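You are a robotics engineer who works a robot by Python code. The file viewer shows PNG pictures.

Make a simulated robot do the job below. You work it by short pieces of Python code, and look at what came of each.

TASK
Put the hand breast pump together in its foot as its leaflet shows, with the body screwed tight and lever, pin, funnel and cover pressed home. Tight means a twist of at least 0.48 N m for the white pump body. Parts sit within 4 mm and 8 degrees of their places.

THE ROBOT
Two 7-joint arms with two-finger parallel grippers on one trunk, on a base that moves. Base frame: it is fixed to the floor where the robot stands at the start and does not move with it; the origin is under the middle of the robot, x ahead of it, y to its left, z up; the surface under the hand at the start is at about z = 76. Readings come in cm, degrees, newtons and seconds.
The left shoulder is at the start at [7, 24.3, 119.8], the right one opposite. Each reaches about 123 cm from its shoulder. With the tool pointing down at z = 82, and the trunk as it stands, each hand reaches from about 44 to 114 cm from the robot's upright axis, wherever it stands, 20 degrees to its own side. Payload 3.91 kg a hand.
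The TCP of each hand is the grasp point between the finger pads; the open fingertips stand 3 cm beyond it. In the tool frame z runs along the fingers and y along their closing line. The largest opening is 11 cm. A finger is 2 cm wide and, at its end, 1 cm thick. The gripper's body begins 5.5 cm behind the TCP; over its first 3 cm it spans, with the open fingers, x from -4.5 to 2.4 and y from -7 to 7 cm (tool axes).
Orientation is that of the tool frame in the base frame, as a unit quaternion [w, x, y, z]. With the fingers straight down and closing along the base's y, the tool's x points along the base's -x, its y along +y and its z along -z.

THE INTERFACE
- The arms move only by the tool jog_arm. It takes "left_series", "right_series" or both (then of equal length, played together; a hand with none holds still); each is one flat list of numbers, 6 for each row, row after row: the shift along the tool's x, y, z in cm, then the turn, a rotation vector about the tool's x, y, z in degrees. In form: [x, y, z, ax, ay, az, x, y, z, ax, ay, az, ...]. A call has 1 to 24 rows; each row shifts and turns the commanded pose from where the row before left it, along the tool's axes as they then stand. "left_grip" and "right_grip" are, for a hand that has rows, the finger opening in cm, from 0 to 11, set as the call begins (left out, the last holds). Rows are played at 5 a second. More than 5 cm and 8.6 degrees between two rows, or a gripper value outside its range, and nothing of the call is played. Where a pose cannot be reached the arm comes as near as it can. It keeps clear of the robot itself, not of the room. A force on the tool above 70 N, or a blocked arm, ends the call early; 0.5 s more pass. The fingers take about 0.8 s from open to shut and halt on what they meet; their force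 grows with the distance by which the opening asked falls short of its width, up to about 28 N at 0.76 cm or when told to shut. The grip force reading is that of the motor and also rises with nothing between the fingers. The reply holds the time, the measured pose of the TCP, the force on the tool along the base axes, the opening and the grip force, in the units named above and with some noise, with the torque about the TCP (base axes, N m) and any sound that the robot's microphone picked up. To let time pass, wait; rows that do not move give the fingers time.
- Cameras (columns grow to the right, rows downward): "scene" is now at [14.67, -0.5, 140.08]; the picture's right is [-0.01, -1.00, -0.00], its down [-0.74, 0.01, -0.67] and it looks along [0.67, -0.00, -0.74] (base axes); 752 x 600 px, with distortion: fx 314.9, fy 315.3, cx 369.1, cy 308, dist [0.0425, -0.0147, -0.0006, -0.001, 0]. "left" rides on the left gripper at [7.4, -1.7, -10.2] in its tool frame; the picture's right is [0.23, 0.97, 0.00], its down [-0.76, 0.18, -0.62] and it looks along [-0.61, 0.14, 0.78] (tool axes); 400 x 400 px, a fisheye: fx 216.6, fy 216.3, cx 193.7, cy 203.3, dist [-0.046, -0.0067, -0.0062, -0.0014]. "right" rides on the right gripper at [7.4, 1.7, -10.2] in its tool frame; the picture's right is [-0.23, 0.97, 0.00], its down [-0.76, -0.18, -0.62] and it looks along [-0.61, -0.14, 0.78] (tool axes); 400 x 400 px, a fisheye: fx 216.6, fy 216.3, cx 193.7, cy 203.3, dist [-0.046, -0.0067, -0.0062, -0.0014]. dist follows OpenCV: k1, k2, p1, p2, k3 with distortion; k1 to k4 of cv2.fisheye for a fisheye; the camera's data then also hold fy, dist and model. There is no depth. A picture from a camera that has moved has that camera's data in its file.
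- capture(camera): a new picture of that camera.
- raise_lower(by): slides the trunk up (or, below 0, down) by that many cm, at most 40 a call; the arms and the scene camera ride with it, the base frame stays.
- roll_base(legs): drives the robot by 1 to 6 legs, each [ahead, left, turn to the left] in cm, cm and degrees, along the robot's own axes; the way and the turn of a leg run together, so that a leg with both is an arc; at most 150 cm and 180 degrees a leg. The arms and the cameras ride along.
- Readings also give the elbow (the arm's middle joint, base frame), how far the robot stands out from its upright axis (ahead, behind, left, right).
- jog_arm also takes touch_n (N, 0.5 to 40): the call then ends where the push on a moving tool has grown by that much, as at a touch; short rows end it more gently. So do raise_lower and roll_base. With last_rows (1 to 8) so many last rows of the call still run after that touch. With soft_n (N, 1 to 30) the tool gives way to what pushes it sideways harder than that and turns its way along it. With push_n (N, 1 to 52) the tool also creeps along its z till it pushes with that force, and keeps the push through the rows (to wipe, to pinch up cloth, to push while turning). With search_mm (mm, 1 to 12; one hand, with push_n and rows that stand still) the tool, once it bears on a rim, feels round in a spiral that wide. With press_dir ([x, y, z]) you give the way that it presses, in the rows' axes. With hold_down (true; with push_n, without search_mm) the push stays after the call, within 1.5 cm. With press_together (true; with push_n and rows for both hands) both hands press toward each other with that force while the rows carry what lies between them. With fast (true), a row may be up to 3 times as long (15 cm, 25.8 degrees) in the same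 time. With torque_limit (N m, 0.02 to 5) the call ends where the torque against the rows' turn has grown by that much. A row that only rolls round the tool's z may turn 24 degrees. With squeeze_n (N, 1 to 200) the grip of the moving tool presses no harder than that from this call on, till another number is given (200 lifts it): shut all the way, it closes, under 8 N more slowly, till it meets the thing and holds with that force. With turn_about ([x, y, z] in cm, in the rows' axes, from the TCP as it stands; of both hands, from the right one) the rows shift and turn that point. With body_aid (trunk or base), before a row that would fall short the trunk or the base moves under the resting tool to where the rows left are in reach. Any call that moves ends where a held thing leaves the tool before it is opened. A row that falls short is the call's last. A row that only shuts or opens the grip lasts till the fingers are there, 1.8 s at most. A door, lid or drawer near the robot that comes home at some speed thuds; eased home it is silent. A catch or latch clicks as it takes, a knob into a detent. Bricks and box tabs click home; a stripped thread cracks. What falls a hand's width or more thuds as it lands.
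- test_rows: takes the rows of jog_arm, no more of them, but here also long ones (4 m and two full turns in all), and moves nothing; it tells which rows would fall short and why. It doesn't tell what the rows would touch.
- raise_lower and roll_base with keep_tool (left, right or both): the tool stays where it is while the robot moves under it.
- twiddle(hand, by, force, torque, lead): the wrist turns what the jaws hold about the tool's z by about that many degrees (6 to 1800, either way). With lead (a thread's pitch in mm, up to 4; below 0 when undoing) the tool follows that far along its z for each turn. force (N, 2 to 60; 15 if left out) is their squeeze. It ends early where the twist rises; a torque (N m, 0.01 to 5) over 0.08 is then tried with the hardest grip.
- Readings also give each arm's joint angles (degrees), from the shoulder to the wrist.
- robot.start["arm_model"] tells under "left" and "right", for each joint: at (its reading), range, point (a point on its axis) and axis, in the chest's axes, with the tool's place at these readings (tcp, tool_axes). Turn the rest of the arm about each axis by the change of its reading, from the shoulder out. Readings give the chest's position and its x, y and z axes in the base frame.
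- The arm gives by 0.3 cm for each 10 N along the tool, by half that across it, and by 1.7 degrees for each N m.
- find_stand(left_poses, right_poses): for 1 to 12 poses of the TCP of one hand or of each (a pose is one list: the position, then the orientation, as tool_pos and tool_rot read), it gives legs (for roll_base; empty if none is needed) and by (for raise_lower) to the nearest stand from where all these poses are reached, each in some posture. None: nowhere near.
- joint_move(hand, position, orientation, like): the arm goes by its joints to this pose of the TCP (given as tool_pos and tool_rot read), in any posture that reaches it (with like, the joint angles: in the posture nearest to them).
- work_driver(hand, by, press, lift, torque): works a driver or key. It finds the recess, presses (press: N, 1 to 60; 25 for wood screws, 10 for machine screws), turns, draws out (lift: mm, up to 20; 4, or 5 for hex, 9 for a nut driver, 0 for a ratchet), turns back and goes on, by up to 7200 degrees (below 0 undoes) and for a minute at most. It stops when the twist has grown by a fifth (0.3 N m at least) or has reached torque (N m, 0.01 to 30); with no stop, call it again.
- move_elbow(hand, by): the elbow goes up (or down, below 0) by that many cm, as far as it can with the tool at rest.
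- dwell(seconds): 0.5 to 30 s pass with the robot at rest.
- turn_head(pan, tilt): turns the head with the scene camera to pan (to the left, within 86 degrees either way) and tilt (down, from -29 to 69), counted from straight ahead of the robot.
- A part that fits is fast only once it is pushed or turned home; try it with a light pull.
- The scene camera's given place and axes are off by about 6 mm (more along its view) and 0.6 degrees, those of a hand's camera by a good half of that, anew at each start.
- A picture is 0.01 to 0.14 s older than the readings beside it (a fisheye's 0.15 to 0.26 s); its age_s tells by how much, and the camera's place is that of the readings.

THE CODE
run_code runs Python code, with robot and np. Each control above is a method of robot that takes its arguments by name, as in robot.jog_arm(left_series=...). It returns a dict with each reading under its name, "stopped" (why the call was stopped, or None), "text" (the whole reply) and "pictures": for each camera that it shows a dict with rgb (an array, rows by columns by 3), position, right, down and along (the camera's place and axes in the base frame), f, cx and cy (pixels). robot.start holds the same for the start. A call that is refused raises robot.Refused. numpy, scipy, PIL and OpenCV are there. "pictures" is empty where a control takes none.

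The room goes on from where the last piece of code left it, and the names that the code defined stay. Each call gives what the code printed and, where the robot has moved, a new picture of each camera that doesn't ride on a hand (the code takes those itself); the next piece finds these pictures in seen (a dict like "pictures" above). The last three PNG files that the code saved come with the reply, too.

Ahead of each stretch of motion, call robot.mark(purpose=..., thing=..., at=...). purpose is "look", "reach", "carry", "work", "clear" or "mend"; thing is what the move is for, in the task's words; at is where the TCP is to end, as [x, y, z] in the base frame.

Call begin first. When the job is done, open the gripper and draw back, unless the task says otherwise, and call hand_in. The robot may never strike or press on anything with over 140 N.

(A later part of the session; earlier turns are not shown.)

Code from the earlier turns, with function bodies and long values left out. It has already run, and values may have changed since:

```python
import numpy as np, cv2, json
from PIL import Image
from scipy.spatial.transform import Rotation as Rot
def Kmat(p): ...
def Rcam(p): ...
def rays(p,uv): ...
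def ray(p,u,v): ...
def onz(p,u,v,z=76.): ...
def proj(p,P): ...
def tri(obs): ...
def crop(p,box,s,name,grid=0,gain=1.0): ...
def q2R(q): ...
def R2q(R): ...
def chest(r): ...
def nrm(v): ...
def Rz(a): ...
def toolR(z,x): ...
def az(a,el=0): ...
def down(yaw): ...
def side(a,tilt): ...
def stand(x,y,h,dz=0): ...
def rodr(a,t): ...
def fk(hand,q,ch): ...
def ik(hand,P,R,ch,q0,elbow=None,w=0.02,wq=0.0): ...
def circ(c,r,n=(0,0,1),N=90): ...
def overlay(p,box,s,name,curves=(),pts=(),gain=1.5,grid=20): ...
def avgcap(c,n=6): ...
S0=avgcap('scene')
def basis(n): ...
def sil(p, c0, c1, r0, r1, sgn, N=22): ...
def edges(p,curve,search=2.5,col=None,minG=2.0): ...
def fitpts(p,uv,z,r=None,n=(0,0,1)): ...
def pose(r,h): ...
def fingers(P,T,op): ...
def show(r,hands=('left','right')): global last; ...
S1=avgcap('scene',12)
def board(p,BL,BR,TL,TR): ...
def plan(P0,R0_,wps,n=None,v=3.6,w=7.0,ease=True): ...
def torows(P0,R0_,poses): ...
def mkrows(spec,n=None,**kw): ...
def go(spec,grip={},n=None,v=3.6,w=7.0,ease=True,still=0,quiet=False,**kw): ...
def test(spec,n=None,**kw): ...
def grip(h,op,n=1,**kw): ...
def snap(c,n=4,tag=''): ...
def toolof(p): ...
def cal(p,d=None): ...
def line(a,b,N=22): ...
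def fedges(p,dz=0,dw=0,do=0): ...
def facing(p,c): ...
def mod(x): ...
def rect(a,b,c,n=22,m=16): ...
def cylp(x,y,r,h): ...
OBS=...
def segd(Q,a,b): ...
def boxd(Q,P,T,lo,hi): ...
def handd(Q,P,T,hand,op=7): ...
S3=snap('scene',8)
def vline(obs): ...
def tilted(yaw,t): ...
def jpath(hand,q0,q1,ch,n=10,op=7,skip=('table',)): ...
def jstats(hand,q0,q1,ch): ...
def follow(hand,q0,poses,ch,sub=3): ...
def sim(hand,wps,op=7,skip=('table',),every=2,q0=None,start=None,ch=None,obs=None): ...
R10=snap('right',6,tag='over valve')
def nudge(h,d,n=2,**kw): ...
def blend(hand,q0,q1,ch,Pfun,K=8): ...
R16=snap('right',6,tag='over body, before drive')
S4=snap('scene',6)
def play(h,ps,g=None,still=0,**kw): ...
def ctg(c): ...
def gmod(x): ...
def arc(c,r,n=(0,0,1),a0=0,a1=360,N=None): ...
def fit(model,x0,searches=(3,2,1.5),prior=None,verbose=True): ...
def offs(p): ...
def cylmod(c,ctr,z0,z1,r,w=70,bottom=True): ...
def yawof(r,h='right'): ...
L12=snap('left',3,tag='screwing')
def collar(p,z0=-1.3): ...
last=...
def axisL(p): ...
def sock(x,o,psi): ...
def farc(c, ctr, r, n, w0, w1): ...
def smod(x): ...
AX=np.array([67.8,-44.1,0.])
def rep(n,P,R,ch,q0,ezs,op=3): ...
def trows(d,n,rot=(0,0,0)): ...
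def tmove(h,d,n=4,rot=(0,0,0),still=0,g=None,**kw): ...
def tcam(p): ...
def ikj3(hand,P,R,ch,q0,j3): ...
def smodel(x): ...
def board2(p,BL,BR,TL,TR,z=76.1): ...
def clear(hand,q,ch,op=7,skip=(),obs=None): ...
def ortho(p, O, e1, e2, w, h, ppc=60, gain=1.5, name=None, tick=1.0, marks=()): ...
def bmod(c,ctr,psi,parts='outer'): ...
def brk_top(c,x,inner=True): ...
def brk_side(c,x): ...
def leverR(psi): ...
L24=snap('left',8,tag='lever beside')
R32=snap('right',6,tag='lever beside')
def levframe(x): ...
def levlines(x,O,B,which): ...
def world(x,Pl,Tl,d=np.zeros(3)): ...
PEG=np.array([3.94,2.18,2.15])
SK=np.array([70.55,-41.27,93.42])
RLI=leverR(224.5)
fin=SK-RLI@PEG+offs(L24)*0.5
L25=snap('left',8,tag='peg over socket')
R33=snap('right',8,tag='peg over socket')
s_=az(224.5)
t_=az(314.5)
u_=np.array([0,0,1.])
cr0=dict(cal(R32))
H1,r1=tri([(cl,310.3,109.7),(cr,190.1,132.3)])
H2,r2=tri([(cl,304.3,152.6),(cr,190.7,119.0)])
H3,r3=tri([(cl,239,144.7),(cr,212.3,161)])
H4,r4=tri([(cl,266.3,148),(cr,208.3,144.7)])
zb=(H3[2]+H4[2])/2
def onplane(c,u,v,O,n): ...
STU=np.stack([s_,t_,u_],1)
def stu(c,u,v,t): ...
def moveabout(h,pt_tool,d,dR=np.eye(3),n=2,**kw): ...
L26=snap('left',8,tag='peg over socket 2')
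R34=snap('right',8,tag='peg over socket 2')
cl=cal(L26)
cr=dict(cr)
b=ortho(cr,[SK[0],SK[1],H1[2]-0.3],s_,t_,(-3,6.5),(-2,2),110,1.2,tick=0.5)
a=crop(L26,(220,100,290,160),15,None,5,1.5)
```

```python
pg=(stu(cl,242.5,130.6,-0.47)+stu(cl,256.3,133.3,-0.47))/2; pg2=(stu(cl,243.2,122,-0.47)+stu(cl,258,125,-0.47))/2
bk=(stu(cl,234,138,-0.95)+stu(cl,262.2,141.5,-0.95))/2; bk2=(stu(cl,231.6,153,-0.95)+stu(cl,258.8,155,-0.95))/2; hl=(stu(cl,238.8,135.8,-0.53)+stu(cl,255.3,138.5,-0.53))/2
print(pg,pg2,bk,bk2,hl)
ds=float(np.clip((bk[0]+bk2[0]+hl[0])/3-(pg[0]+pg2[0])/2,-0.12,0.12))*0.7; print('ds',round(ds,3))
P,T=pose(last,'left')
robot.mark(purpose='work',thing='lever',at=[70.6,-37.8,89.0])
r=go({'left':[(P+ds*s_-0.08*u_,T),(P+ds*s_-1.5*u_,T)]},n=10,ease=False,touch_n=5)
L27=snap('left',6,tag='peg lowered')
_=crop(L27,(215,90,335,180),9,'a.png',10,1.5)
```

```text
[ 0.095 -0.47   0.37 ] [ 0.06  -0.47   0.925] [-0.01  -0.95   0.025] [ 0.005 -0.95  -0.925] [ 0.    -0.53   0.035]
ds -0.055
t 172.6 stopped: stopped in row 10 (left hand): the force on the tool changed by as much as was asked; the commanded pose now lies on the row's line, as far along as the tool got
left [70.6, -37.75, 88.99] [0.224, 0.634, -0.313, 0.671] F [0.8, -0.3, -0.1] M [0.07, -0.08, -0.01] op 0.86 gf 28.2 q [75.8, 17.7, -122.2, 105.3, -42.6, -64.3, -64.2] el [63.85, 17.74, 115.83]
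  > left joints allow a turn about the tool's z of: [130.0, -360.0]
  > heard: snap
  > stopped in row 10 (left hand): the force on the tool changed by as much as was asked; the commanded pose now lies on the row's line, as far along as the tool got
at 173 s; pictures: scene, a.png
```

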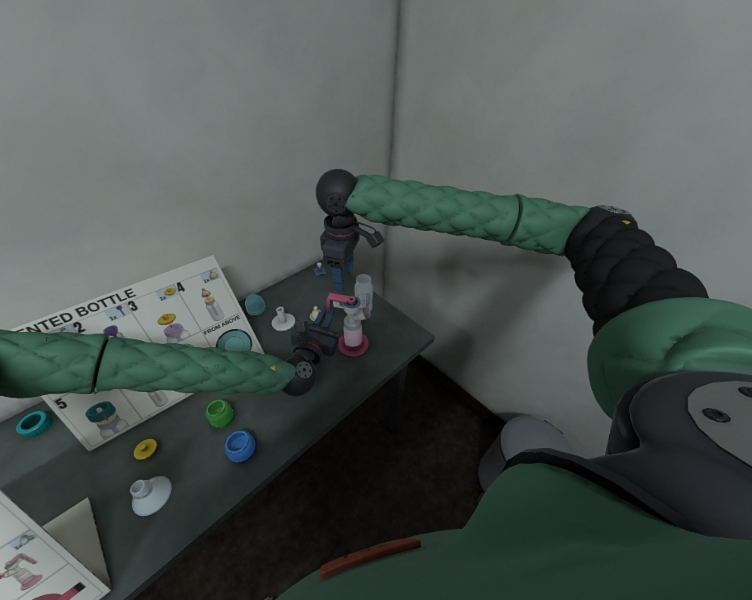

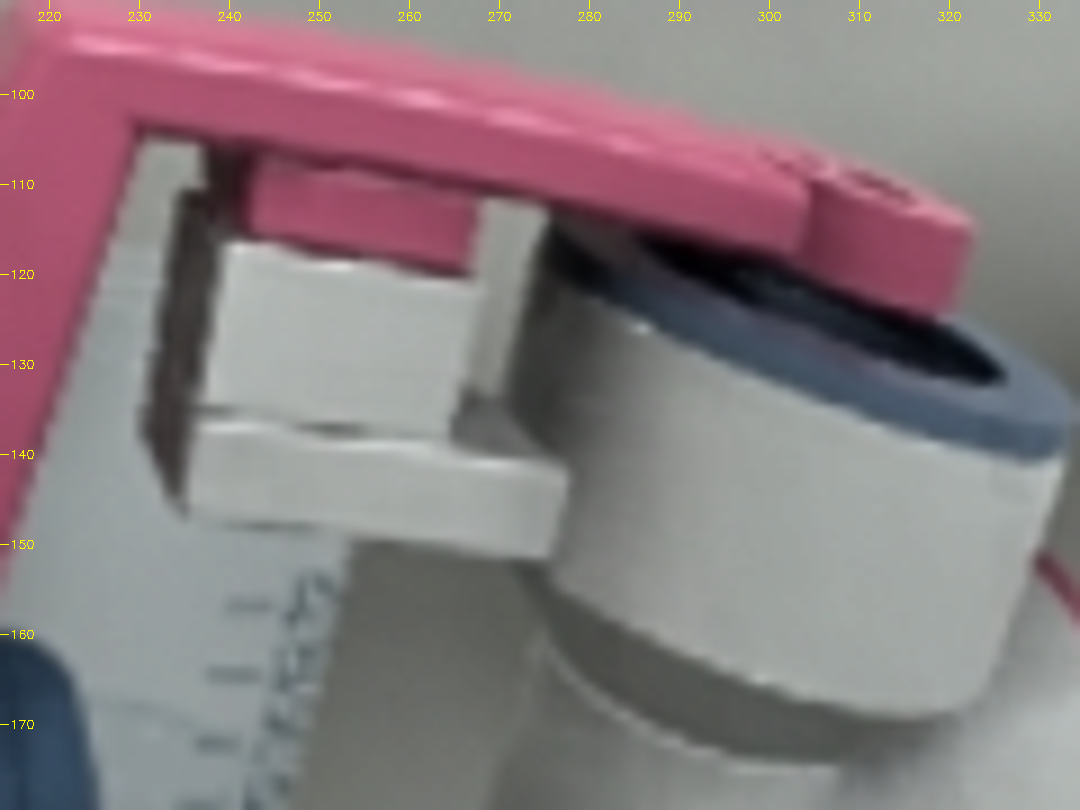

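```python
a=crop(R10,(45,165,95,220),12,None,5,2.2); b=crop(R16,(180,170,230,225),12,None,5,1.8); c_=crop(L12,(95,55,135,99),15,None,5,1.6)
Image.fromarray(np.hstack([a,b,c_])).save('a.png')
X,res=tri([(cal(R10),61,207.5),(cal(R16),200.4,205.3),(cal(L12),112.3,69.8)]); print(X.round(2),res)
OBS['pump']=np.vstack([OBS['pump'],line(AX+[0,0,95],AX+6.3*az(45)+[0,0,95],6),line(AX+6.3*az(45)+[0,0,95],AX+7.5*az(45)+[0,0,84],6)])
RP=tilted(12,7)
wp=[([82,-46,104],tilted(32,3)),([97,-49,96],RP),(X-RP[:,2]*7,RP),(X-RP[:,2]*2.4,RP)]
_=sim('right',wp,op=4,every=3)
test({'right':wp})
```

```text
[103.21 -49.34  79.83] [[-1.4, 0.0], [0.6, 0.6], [-0.3, 0.5]]
   0 [ 70. -43. 104.] [ 68.  50. -71. 113.  78. -96.  11.] err 0.0 el [ 38. -81. 118.] [(5.6, 'pump', 'hand'), (13.6, 'clearbottle', 'hand')]
   3 [ 80. -46. 104.] [ 69.  46. -70. 100.  76. -95.  11.] err 0.0 el [ 42. -78. 118.] [(8.7, 'pump', 'hand'), (11.7, 'clearbottle', 'hand')]
   6 [ 90. -48. 102.] [ 70.  40. -70.  85.  73. -91.  13.] err 0.0 el [ 46. -74. 117.] [(12.1, 'clearbottle', 'hand'), (13.6, 'backwall', 'hand')]
   9 [ 97. -49.  96.] [ 69.  33. -70.  69.  69. -84.  15.] err 0.0 el [ 49. -69. 115.] [(7.7, 'backwall', 'hand'), (14.3, 'clearbottle', 'hand')]
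   12 [102. -50.  87.] [ 67.  25. -71.  52.  68. -77.   7.] err 0.0 el [ 52. -63. 112.] [(2.9, 'backwall', 'hand'), (10.7, 'clearbottle', 'hand')]
   14 [103. -49.  82.] [ 66.  22. -72.  46.  67. -74.   5.] err 0.0 el [ 53. -60. 111.] [(2.3, 'backwall', 'hand'), (10.1, 'clearbottle', 'fore')]
15 rows; every row is in reach
at 173 s; pictures: scene, a.png
```

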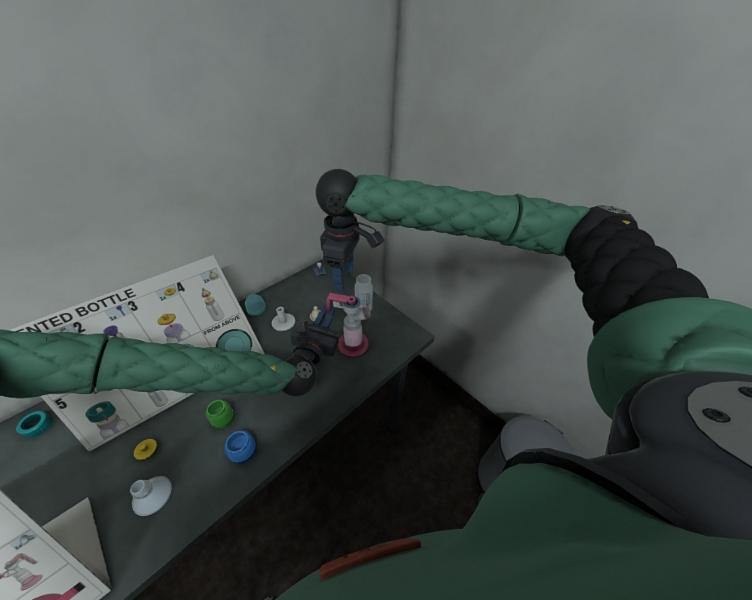

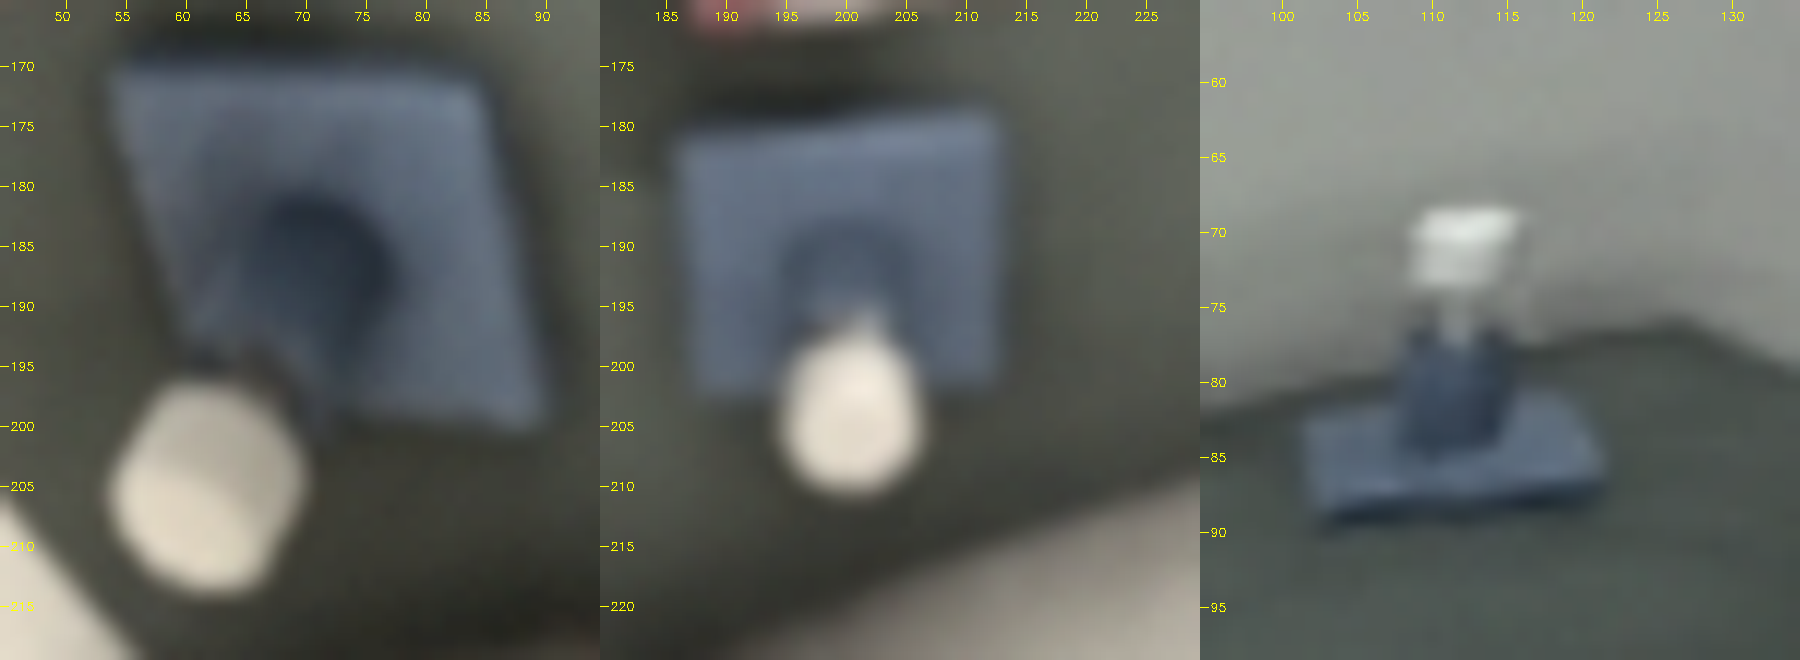

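```python
PIN=np.array([103.2,-49.34,79.85])
robot.mark(purpose='reach',thing='pin',at=[102.9,-49.4,82.1])
go({'right':[([82,-46,104],tilted(32,3)),([97,-49,96],RP),(PIN-RP[:,2]*6.2,RP)]},grip={'right':3.4},still=5)
print(clear('right',last['right_joint angles'],chest(last),3.4),last['left_wrist_force'])
R35=snap('right',10,tag='over pin'); c=cal(R35)
_=overlay(c,(160,120,230,190),14,'a.png',[arc(PIN,0.72),arc(PIN-[0,0,1],0.72),arc(PIN-[0,0,1.85],0.75),arc(PIN-[0,0,3.45],0.75)],gain=2.0,grid=5)
```

```text
t 177.3 stopped: None
right [102.53, -49.33, 86.03] [0.061, -0.107, 0.992, 0.006] F [0.8, -0.3, 0.5] M [-0.06, -0.03, -0.04] op 3.37 gf 0.1 q [66.7, 26.0, -70.6, 55.0, 66.6, -77.5, 8.4] el [51.38, -63.59, 111.62]
  > left_mean force: [0.77, 0.61, 0.27]
  > right_mean force: [-0.01, 0.01, 0.11]
  > right joints allow a turn about the tool's z of: [170.0, -180.0]
[(3.5, 'backwall', 'hand'), (7.9, 'table', 'hand'), (10.4, 'clearbottle', 'hand')] [0.1, 0.1, -0.1]
at 177 s; pictures: scene, a.png
```

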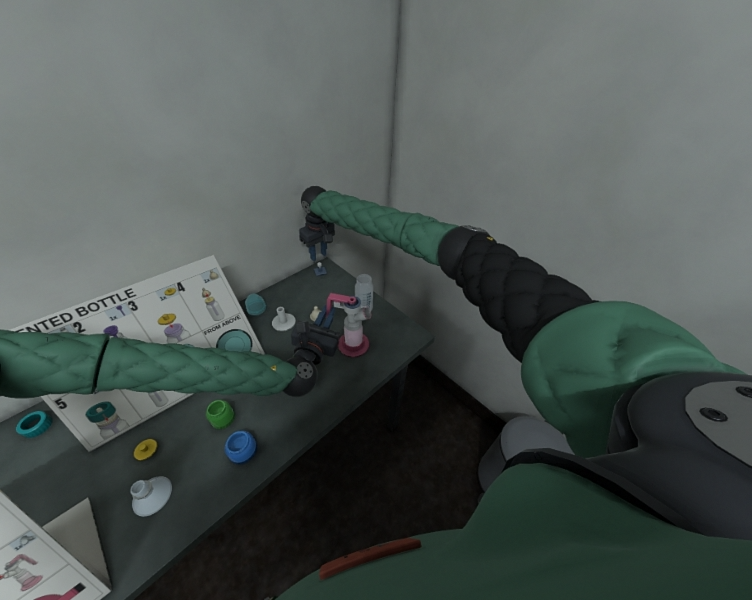

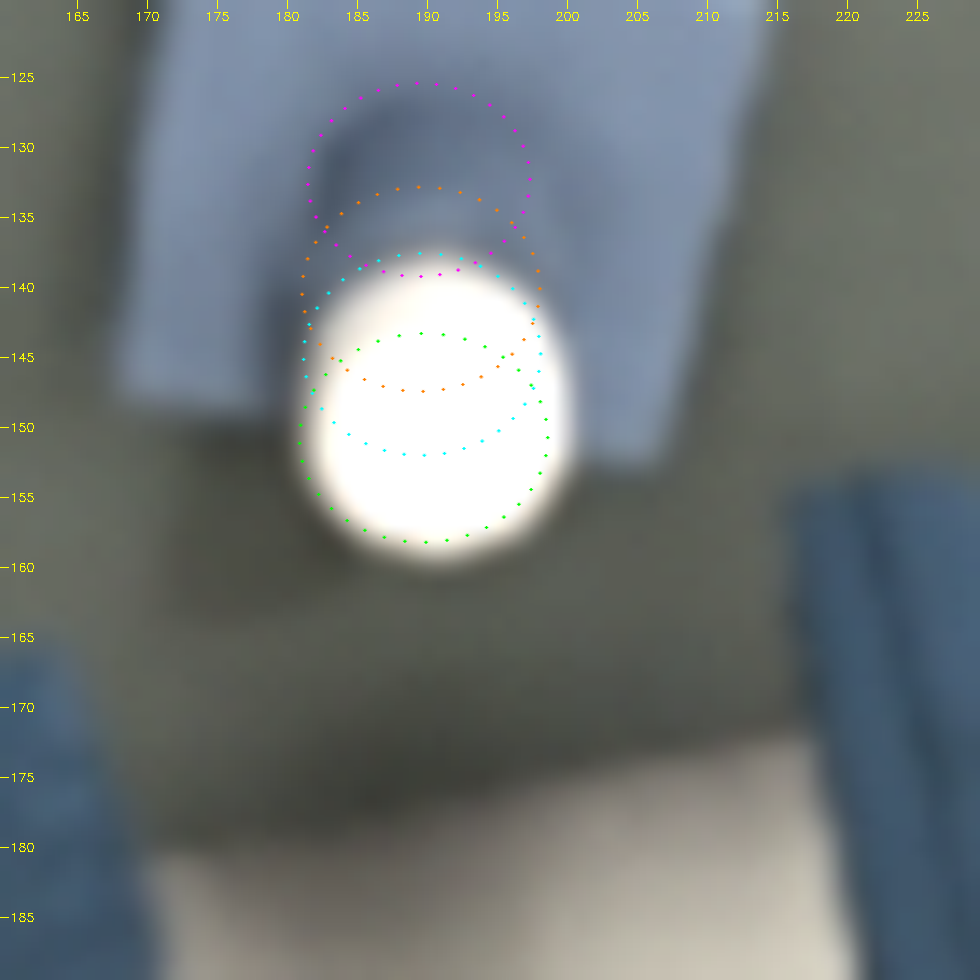

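```python
P,T=toolof(R35); X=onz(c,190.8,151.3,79.85); pt=T.T@(X-P); print('pin top in tool',pt.round(2))
tmove('right',[pt[0],pt[1],pt[2]-2.28],4,still=3,touch_n=4)
R36=snap('right',6,tag='at pin')
grip('right',0,squeeze_n=200,n=2)
robot.dwell(seconds=0.5)
R37=snap('right',8,tag='pin gripped')
_=Image.fromarray(np.hstack([crop(R36,(160,130,230,200),12,None,5,1.6),crop(R37,(160,130,230,200),12,None,5,1.6)])).save('a.png')
```

```text
pin top in tool [ 0.08 -0.13  6.2 ]
t 179.6 stopped: None
right [102.84, -49.47, 82.12] [0.061, -0.107, 0.992, 0.006] F [-0.9, 0.2, 0.7] M [0.02, 0.01, 0.0] op 3.37 gf 0.0 q [65.5, 24.2, -71.6, 50.8, 66.7, -74.4, 6.6] el [51.96, -62.07, 110.61]
  > left_mean force: [0.52, 0.34, 0.29]
  > right_mean force: [-0.02, -0.28, -0.04]
  > right joints allow a turn about the tool's z of: [170.0, -170.0]
t 180.6 stopped: None
right [102.88, -49.52, 82.09] [0.06, -0.107, 0.992, 0.006] F [0.3, -0.9, -0.8] M [0.01, -0.01, -0.02] op 1.37 gf 27.5 q [65.5, 24.1, -71.6, 50.5, 66.8, -74.4, 6.4] el [51.72, -62.1, 110.69]
  > left_mean force: [0.36, 0.3, 0.29]
  > right_mean force: [-0.06, -0.02, -0.11]
  > right joints allow a turn about the tool's z of: [170.0, -170.0]
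at 181 s; pictures: scene, a.png
```

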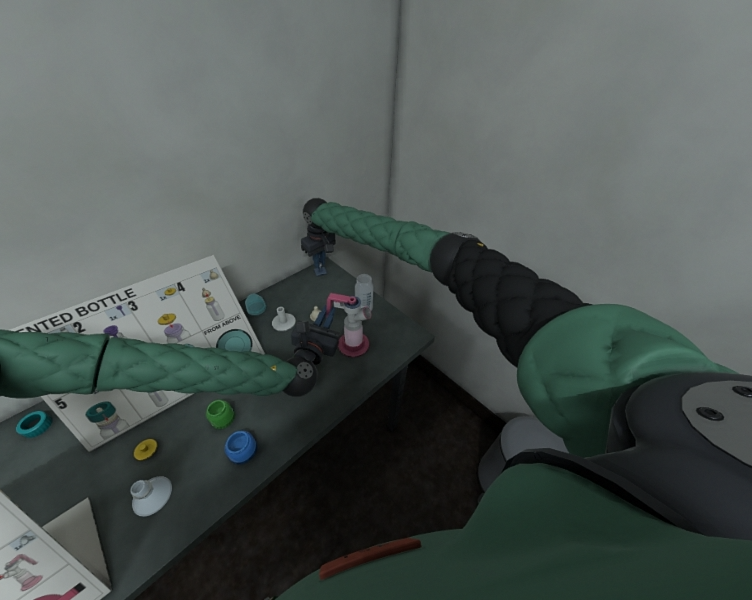

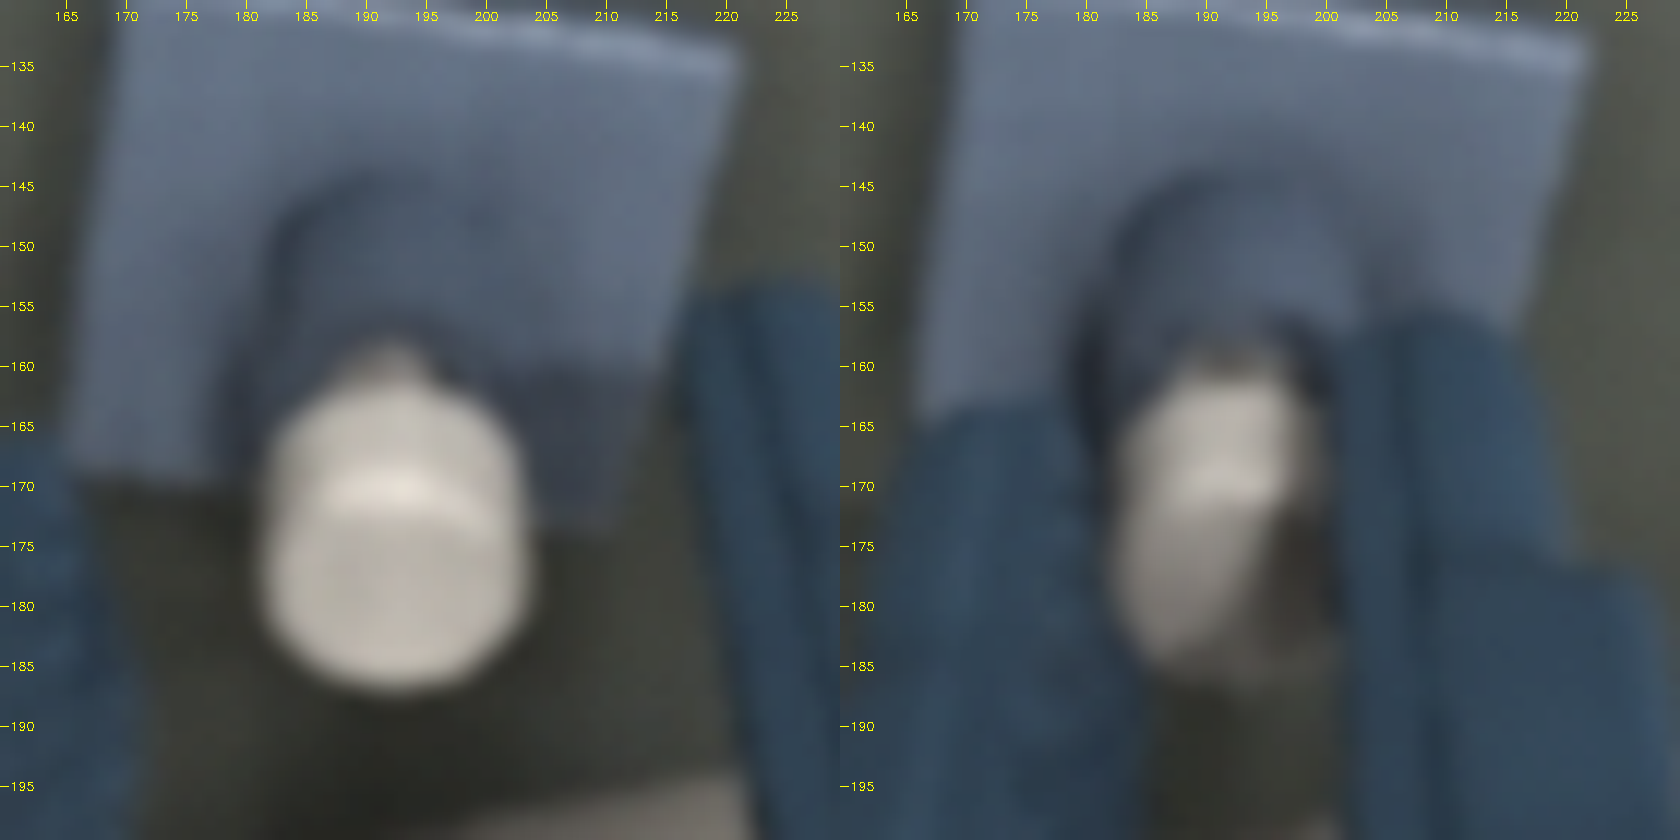

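```python
RING=SK+4.12*s_-0.03*t_; RING[2]=94.95; RP2=tilted(45,7)
P,T=pose(last,'right'); tgt=RING+[0,0,1.1+3.45]-RP2[:,2]*2.28
robot.mark(purpose='carry',thing='pin',at=[float(v) for v in (tgt-[0,0,3.5]).round(1)])
wp=[(P+[0,0,1.2],T),(P+[0,0,3.2],T),([97,-48.5,97],tilted(18,7)),([80,-46,104],tilted(36,7)),([69.5,-44.8,103.5],RP2),(tgt,RP2)]
ps=[(P+[0,0,z],T) for z in (0.4,1.4,3.0)]+plan(P+[0,0,3.0],T,wp[2:])
r=play('right',ps,still=24-len(ps) if len(ps)>19 else 5)
R38=snap('right',8,tag='pin over eye'); L28=snap('left',8,tag='pin over eye'); print(len(ps),last['left_wrist_force'])
Image.fromarray(np.hstack([crop(L28,(275,10,365,140),8,None,10,1.5),crop(R38,(160,110,230,197),12,None,5,1.4)[:1040]])).save('a.png')
```

```text
t 185.8 stopped: None
right [67.4, -44.23, 101.93] [0.058, -0.379, 0.923, 0.024] F [-0.9, 0.0, -0.7] M [-0.02, -0.01, 0.01] op 1.37 gf 27.5 q [63.5, 55.6, -68.7, 120.0, 75.0, -89.2, 10.2] el [33.16, -84.45, 116.75]
  > left_mean force: [0.19, 0.29, 0.45]
  > right_mean force: [-0.28, 0.06, 0.02]
  > right joints allow a turn about the tool's z of: [170.0, -180.0]
18 [0.2, 0.2, -0.2]
at 186 s; pictures: scene, a.png
```

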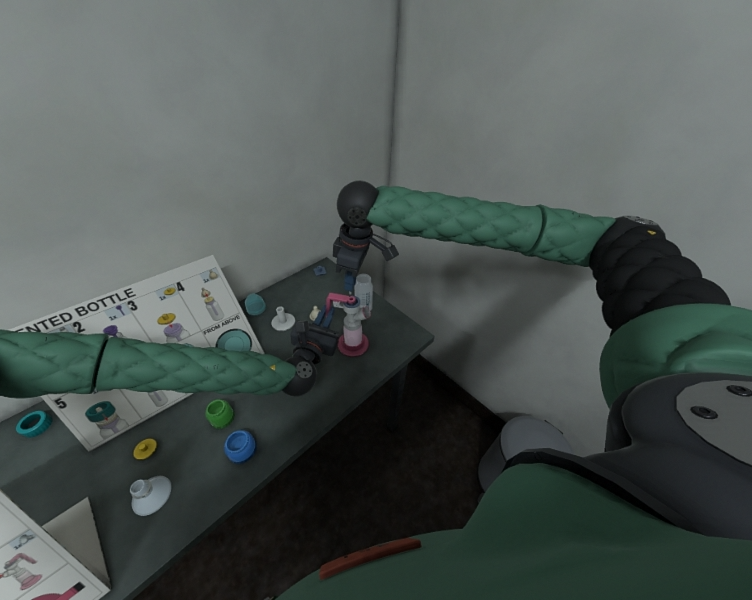

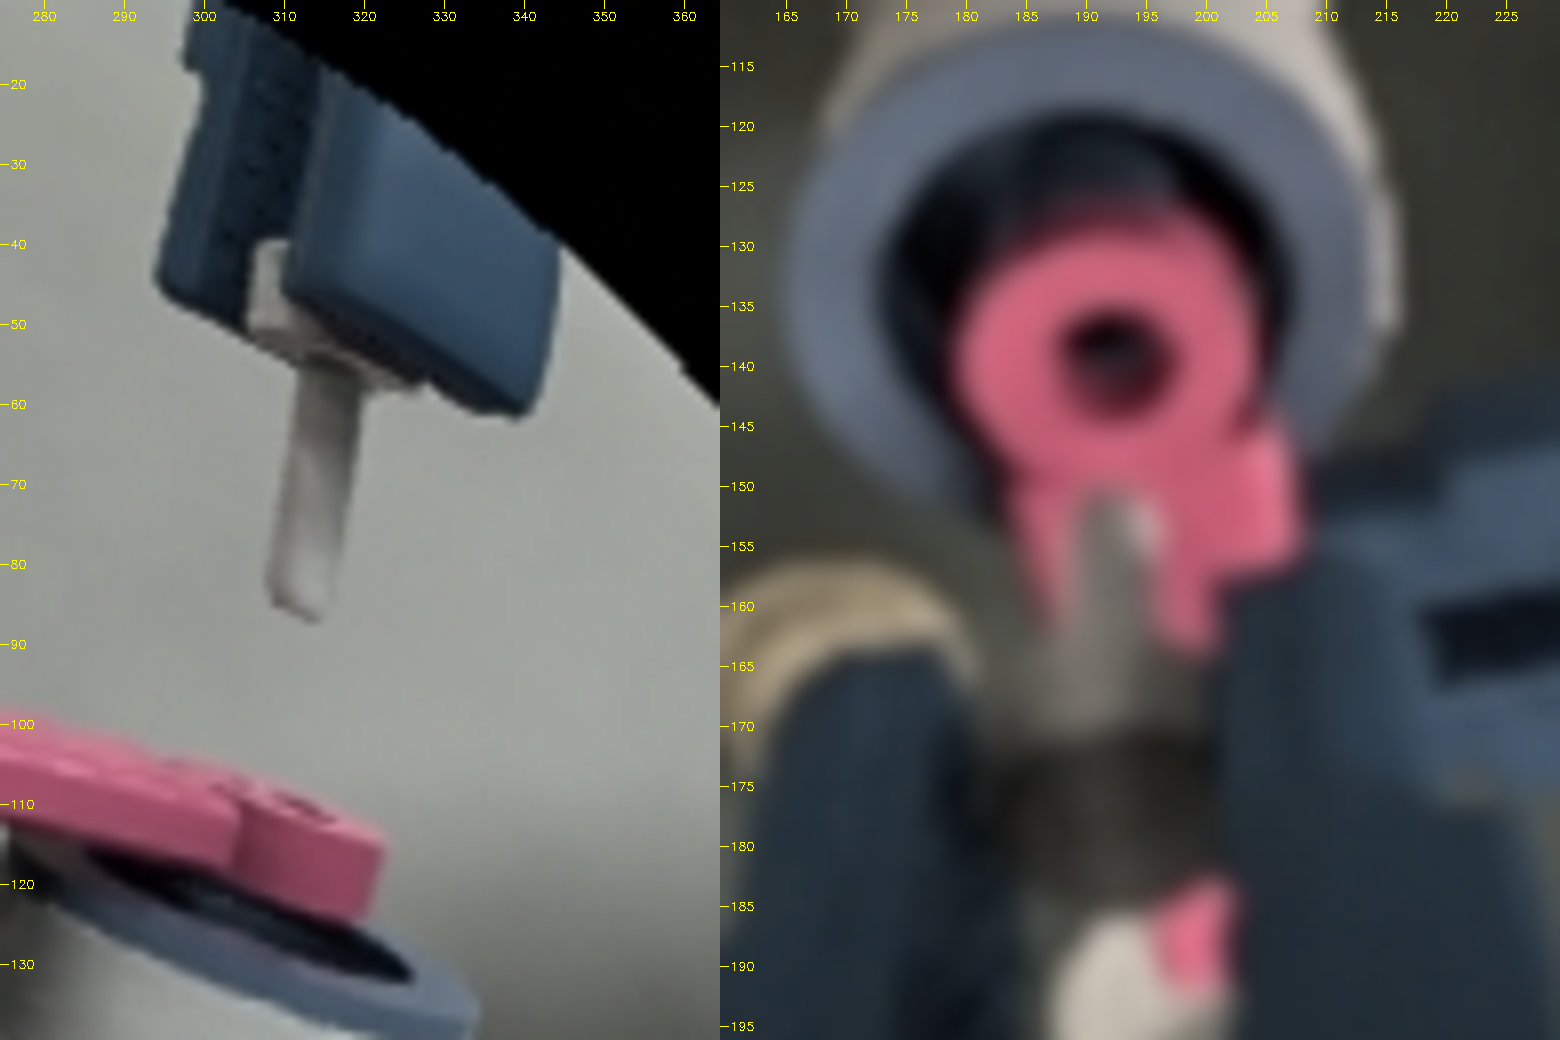

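```python
cl=cal(L28); cr=cal(R38)
def rel(X): return ((X-RING)@STU).round(2)
TIP,r1=tri([(cl,311.3,85.5),(cr,192.2,153)]); EYE,r2=tri([(cl,310.3,109.7),(cr,192.3,139.7)])
print('tip',rel(TIP),r1,'eye',rel(EYE),r2)
top=onplane(cl,315.7,55,TIP,t_); print('shaft top',rel(top))
zf=EYE[2]-1.2
xd=fit(lambda x:[(cr,arc([x[0],x[1],x[2]],2.18,a0=225-120,a1=225+120)),(cr,arc([x[0],x[1],x[2]],1.5,a0=225-110,a1=225+110)),(cl,arc([x[0]+x[3],x[1]+x[4],x[2]],1.5,a0=150,a1=230))],[*(EYE+0.12*t_)[:2],zf,0,0],searches=(2.5,1.5,1.2),prior=lambda x:x[3:5]/0.02)
print('diaphragm centre',rel(xd[:3]))
a=overlay(cl,(275,40,345,140),10,None,[arc(xd[:3],2.18),arc(xd[:3],1.5),line(TIP,TIP-[0,0,3],2),line(EYE,EYE+[0,0,4],2)],gain=1.5,grid=10)
b=overlay(cr,(160,100,230,200),10,None,[arc(xd[:3],2.18),arc(xd[:3],1.5),line(TIP,TIP-[0,0,3],2),line(EYE,EYE+[0,0,4],2)],gain=1.5,grid=10)
Image.fromarray(np.hstack([a,b])).save('a.png')
```

```text
tip [-0.36 -0.07  1.44] [[0.5, 0.5], [-0.1, 0.6]] eye [-0.07 -0.16 -0.21] [[0.7, 0.7], [-0.2, 0.7]]
shaft top [-0.44 -0.07  3.73]
fit [ 67.58 -44.17  93.56   0.     0.  ] rms 0.52 n [40, 44, 15]
diaphragm centre [ 0.03  0.02 -1.39]
at 186 s; pictures: a.png
```

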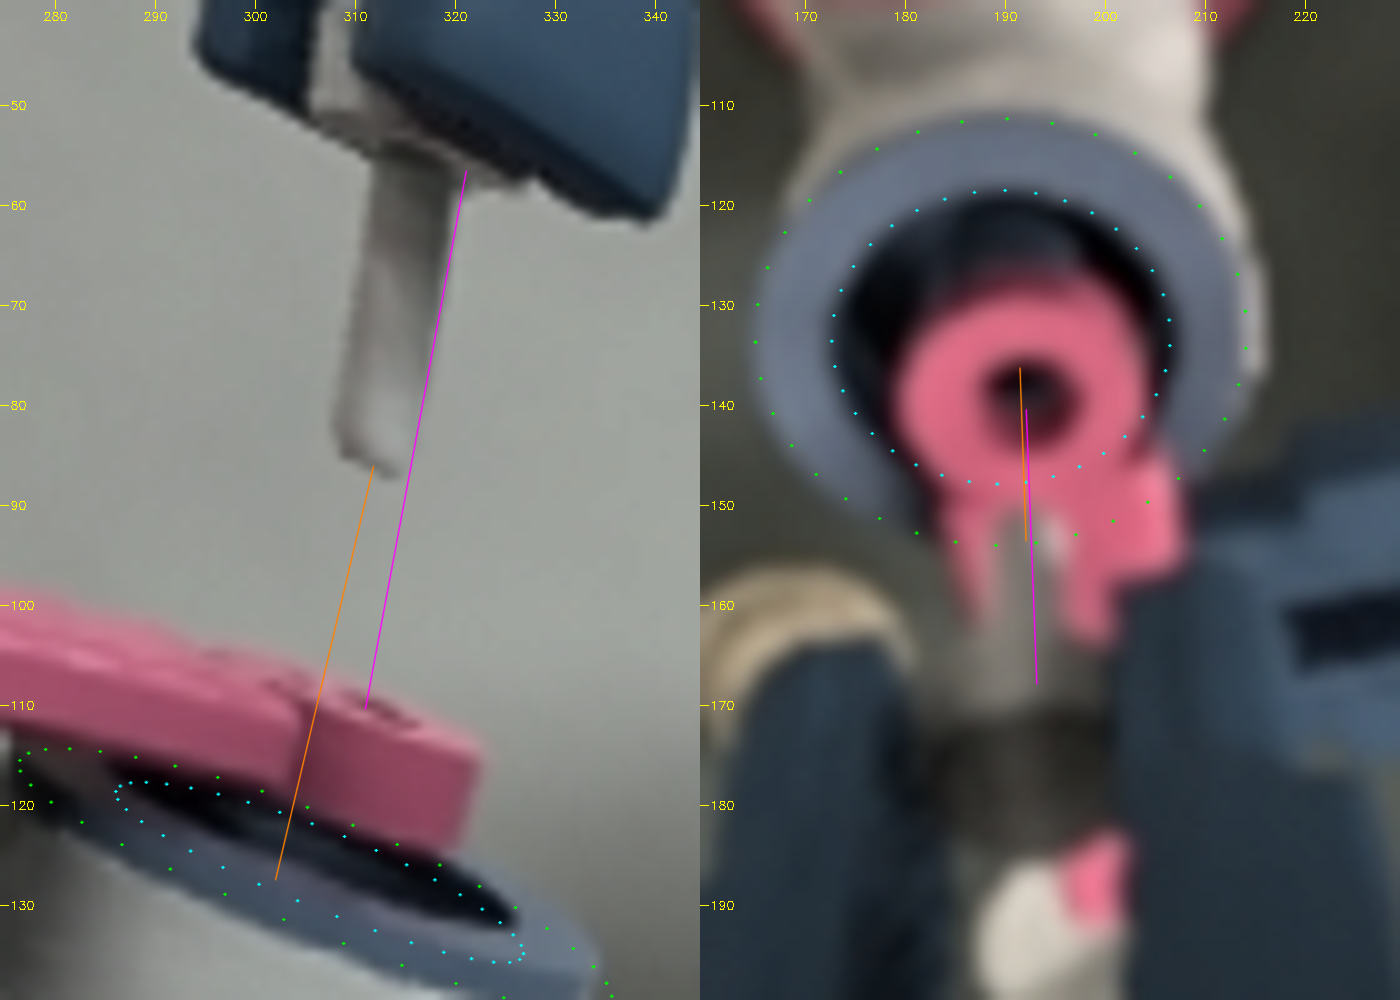

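```python
P,T=toolof(R38); PT=T.T@(TIP-P); print('tip in tool',PT.round(2))
moveabout('right',PT,0.35*s_+0.03*t_-1.3*u_,Rot.from_rotvec(np.radians(1.8)*t_).as_matrix(),n=3,still=5)
R39=snap('right',8,tag='pin at eye'); L29=snap('left',8,tag='pin at eye')
Image.fromarray(np.hstack([crop(L29,(285,60,345,130),13,None,5,1.5),crop(R39,(165,120,225,190),13,None,5,1.4)])).save('a.png')
```

```text
tip in tool [ 0.14 -0.01  5.57]
t 187.5 stopped: None
right [66.95, -44.55, 100.66] [0.071, -0.38, 0.922, 0.031] F [0.4, 0.7, -0.8] M [0.02, -0.02, 0.0] op 1.37 gf 27.5 q [62.7, 56.9, -69.5, 120.6, 74.0, -85.9, 9.8] el [32.49, -85.05, 116.69]
  > left_mean force: [0.26, 0.13, 0.24]
  > right_mean force: [-0.02, 0.19, 0.01]
  > right joints allow a turn about the tool's z of: [170.0, -180.0]
at 188 s; pictures: scene, a.png
```

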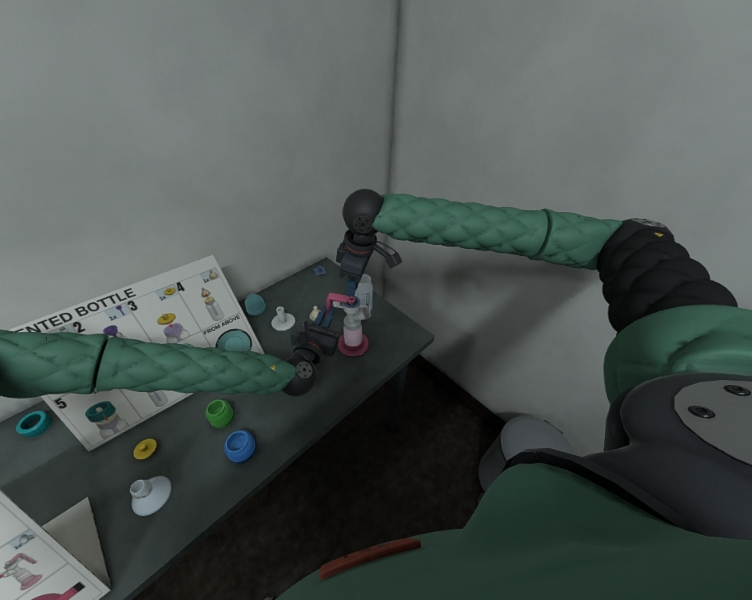

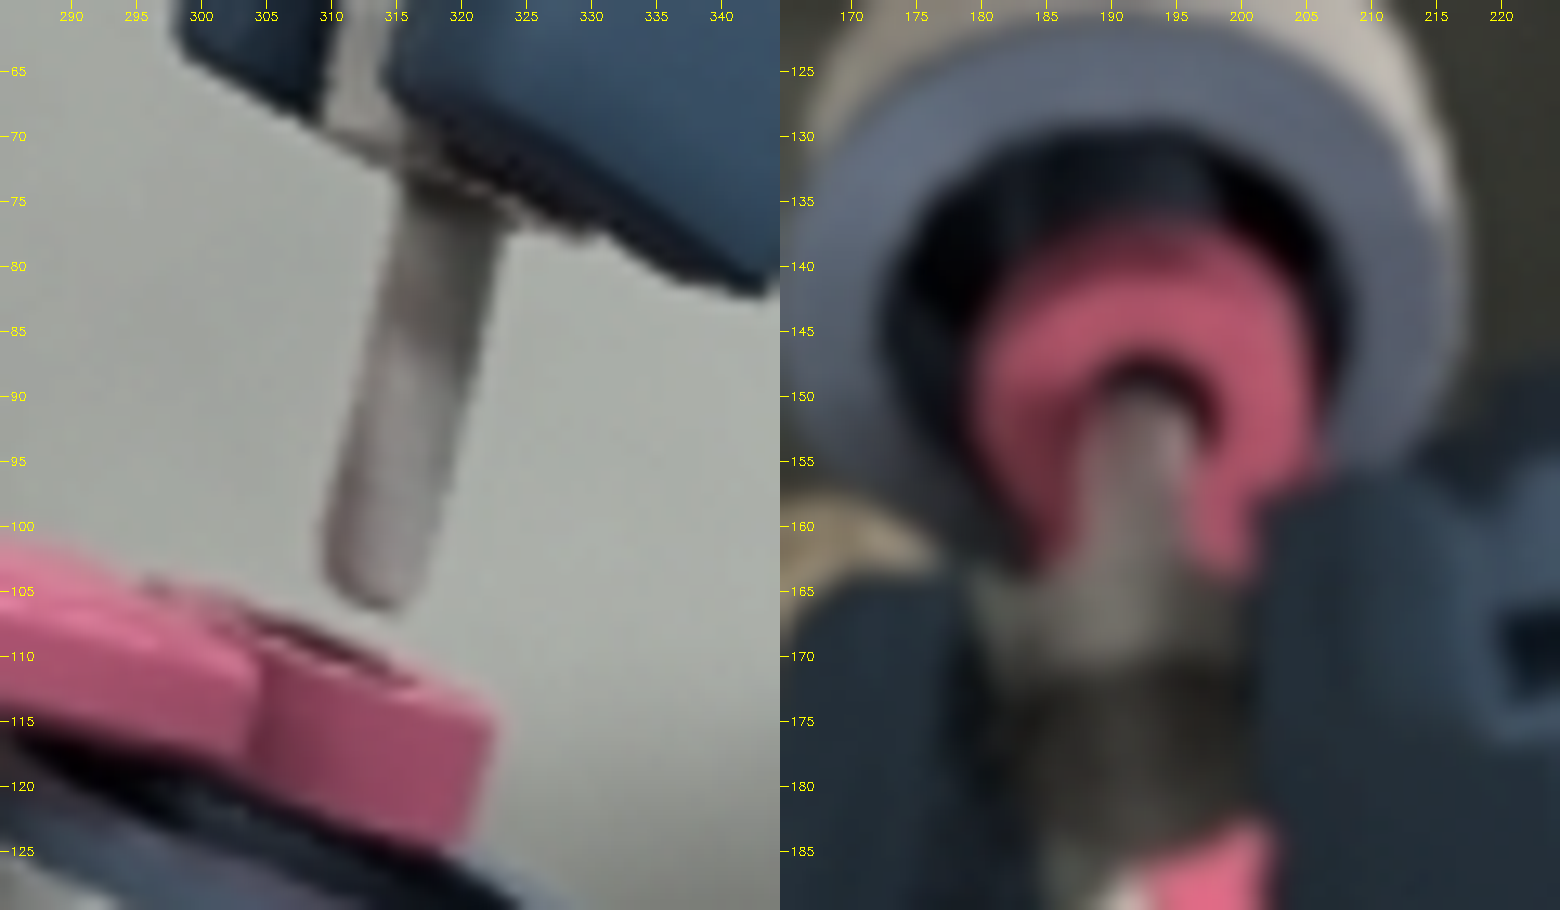

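```python
robot.mark(purpose='work',thing='pin',at=[66.95,-44.55,98.1])
P,T=pose(last,'right'); d=-0.04*s_+0.035*t_
r=go({'right':[(P+d-0.1*u_,T),(P+d-2.9*u_,T)]},n=14,ease=False,touch_n=5)
print(last['left_wrist_force'],'sank',round(P[2]-last['right_tool_pos'][2],2))
R40=snap('right',6,tag='pin lowered'); L30=snap('left',6,tag='pin lowered')
Image.fromarray(np.hstack([crop(L30,(275,70,345,150),11,None,5,1.5),crop(R40,(158,125,228,205),11,None,5,1.4)])).save('a.png')
```

```text
t 191.0 stopped: stopped in row 14 (right hand): the force on the tool changed by as much as was asked; the commanded pose now lies on the row's line, as far along as the tool got
right [67.07, -44.65, 97.95] [0.072, -0.38, 0.922, 0.032] F [0.5, 2.3, 0.5] M [0.07, 0.0, -0.02] op 1.37 gf 28.0 q [60.8, 56.6, -70.2, 119.6, 72.1, -84.2, 9.2] el [31.75, -84.51, 115.8]
  > right joints allow a turn about the tool's z of: [180.0, -180.0]
  > heard: snap
  > stopped in row 14 (right hand): the force on the tool changed by as much as was asked; the commanded pose now lies on the row's line, as far along as the tool got
[-0.3, -2.0, 0.8] sank 2.71
at 191 s; pictures: scene, a.png
```

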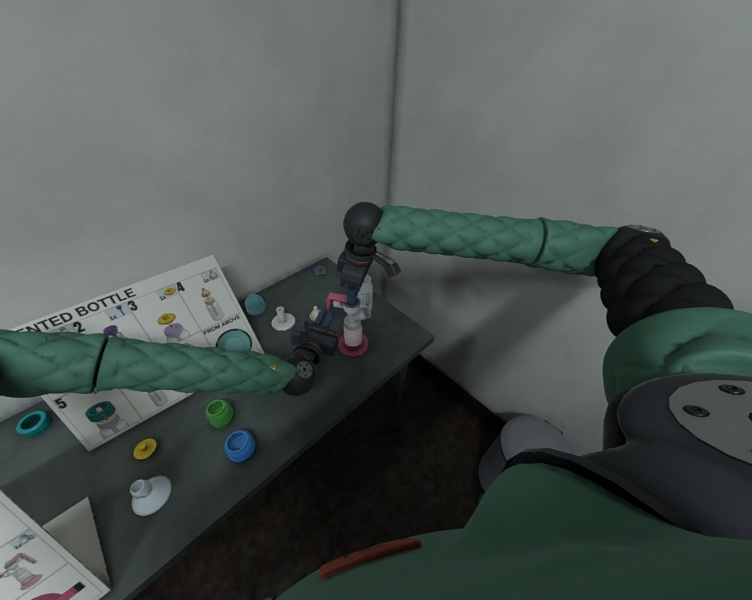

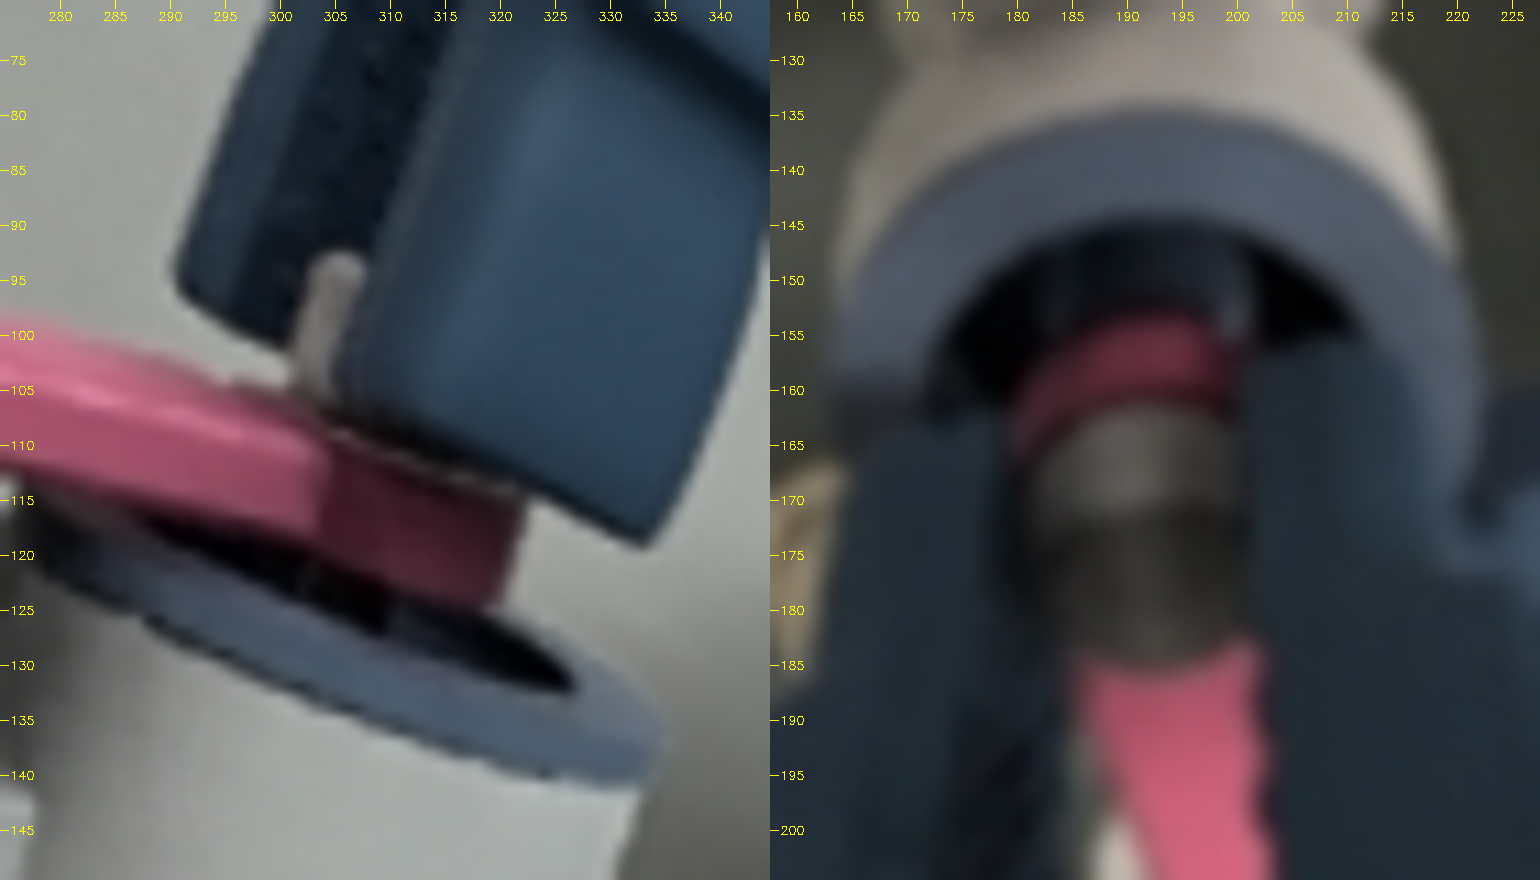

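```python
S6=snap('scene',10,tag='pin in')
SVs=[cal(p) for p in (S0,S1,S3,S4,S6)]
print('spigot top',tri([(SVs[0],321.1,345.6),(SVs[3],102.8,466.4)]))
def fmod(x):
    o=[]
    for k,c in enumerate(SVs):
        ctr=x[:2]+x[10+2*k:12+2*k]; a=facing(c,ctr)
        o+=[(c,arc([*ctr,76.1],x[2],a0=a-110,a1=a+110)),(c,arc([*ctr,x[3]],x[4],a0=a+130,a1=a+230))]
        if k in (0,3): o+=[(c,arc([*ctr,x[3]],x[4]-0.2,a0=a-60,a1=a+60)),(c,arc([*ctr,x[5]],x[6],a0=a+60,a1=a+100)),(c,arc([*ctr,x[7]],x[4],a0=a-40,a1=a+40))]
    return o
xfu=fit(fmod,np.r_[54.1,9.9,3.6,82.2,1.25,80.3,1.6,79.0,0,0,np.zeros(10)],searches=(3,1.5,1.0),prior=lambda x:np.r_[x[8:10],x[10:]/0.1])
ctr=xfu[:2]
cur=lambda k:[arc([*(ctr+xfu[10+2*k:12+2*k]),z],r_) for z,r_ in ((76.1,xfu[2]),(xfu[3],xfu[4]),(xfu[5],xfu[6]),(xfu[7],xfu[4]))]
Image.fromarray(np.hstack([overlay(SVs[3],(88,448,152,508),14,None,cur(3),gain=1.3,grid=10),overlay(SVs[0],(300,335,345,380),18,None,cur(0),gain=1.3,grid=10).repeat(1,0)[:810].copy()  if False else np.pad(overlay(SVs[0],(300,335,345,380),18,None,cur(0),gain=1.3,grid=10),((0,30),(0,0),(0,0)))])).save('a.png')
```

```text
spigot top (array([54.24433   , 10.21051052, 82.23464037]), [[0.0, 0.1], [-0.0, -0.1]])
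fit [54.28 10.32  3.59 82.11  1.21 80.51  1.68 78.79 -0.    0.   -0.01 -0.01 -0.05  0.03  0.03 -0.02  0.03 -0.01 -0.    0.02] rms 0.15 n [44, 22, 19, 22, 22, 44, 22, 44, 22, 44, 22, 24, 20, 22, 44, 22]
at 191 s; pictures: a.png
```

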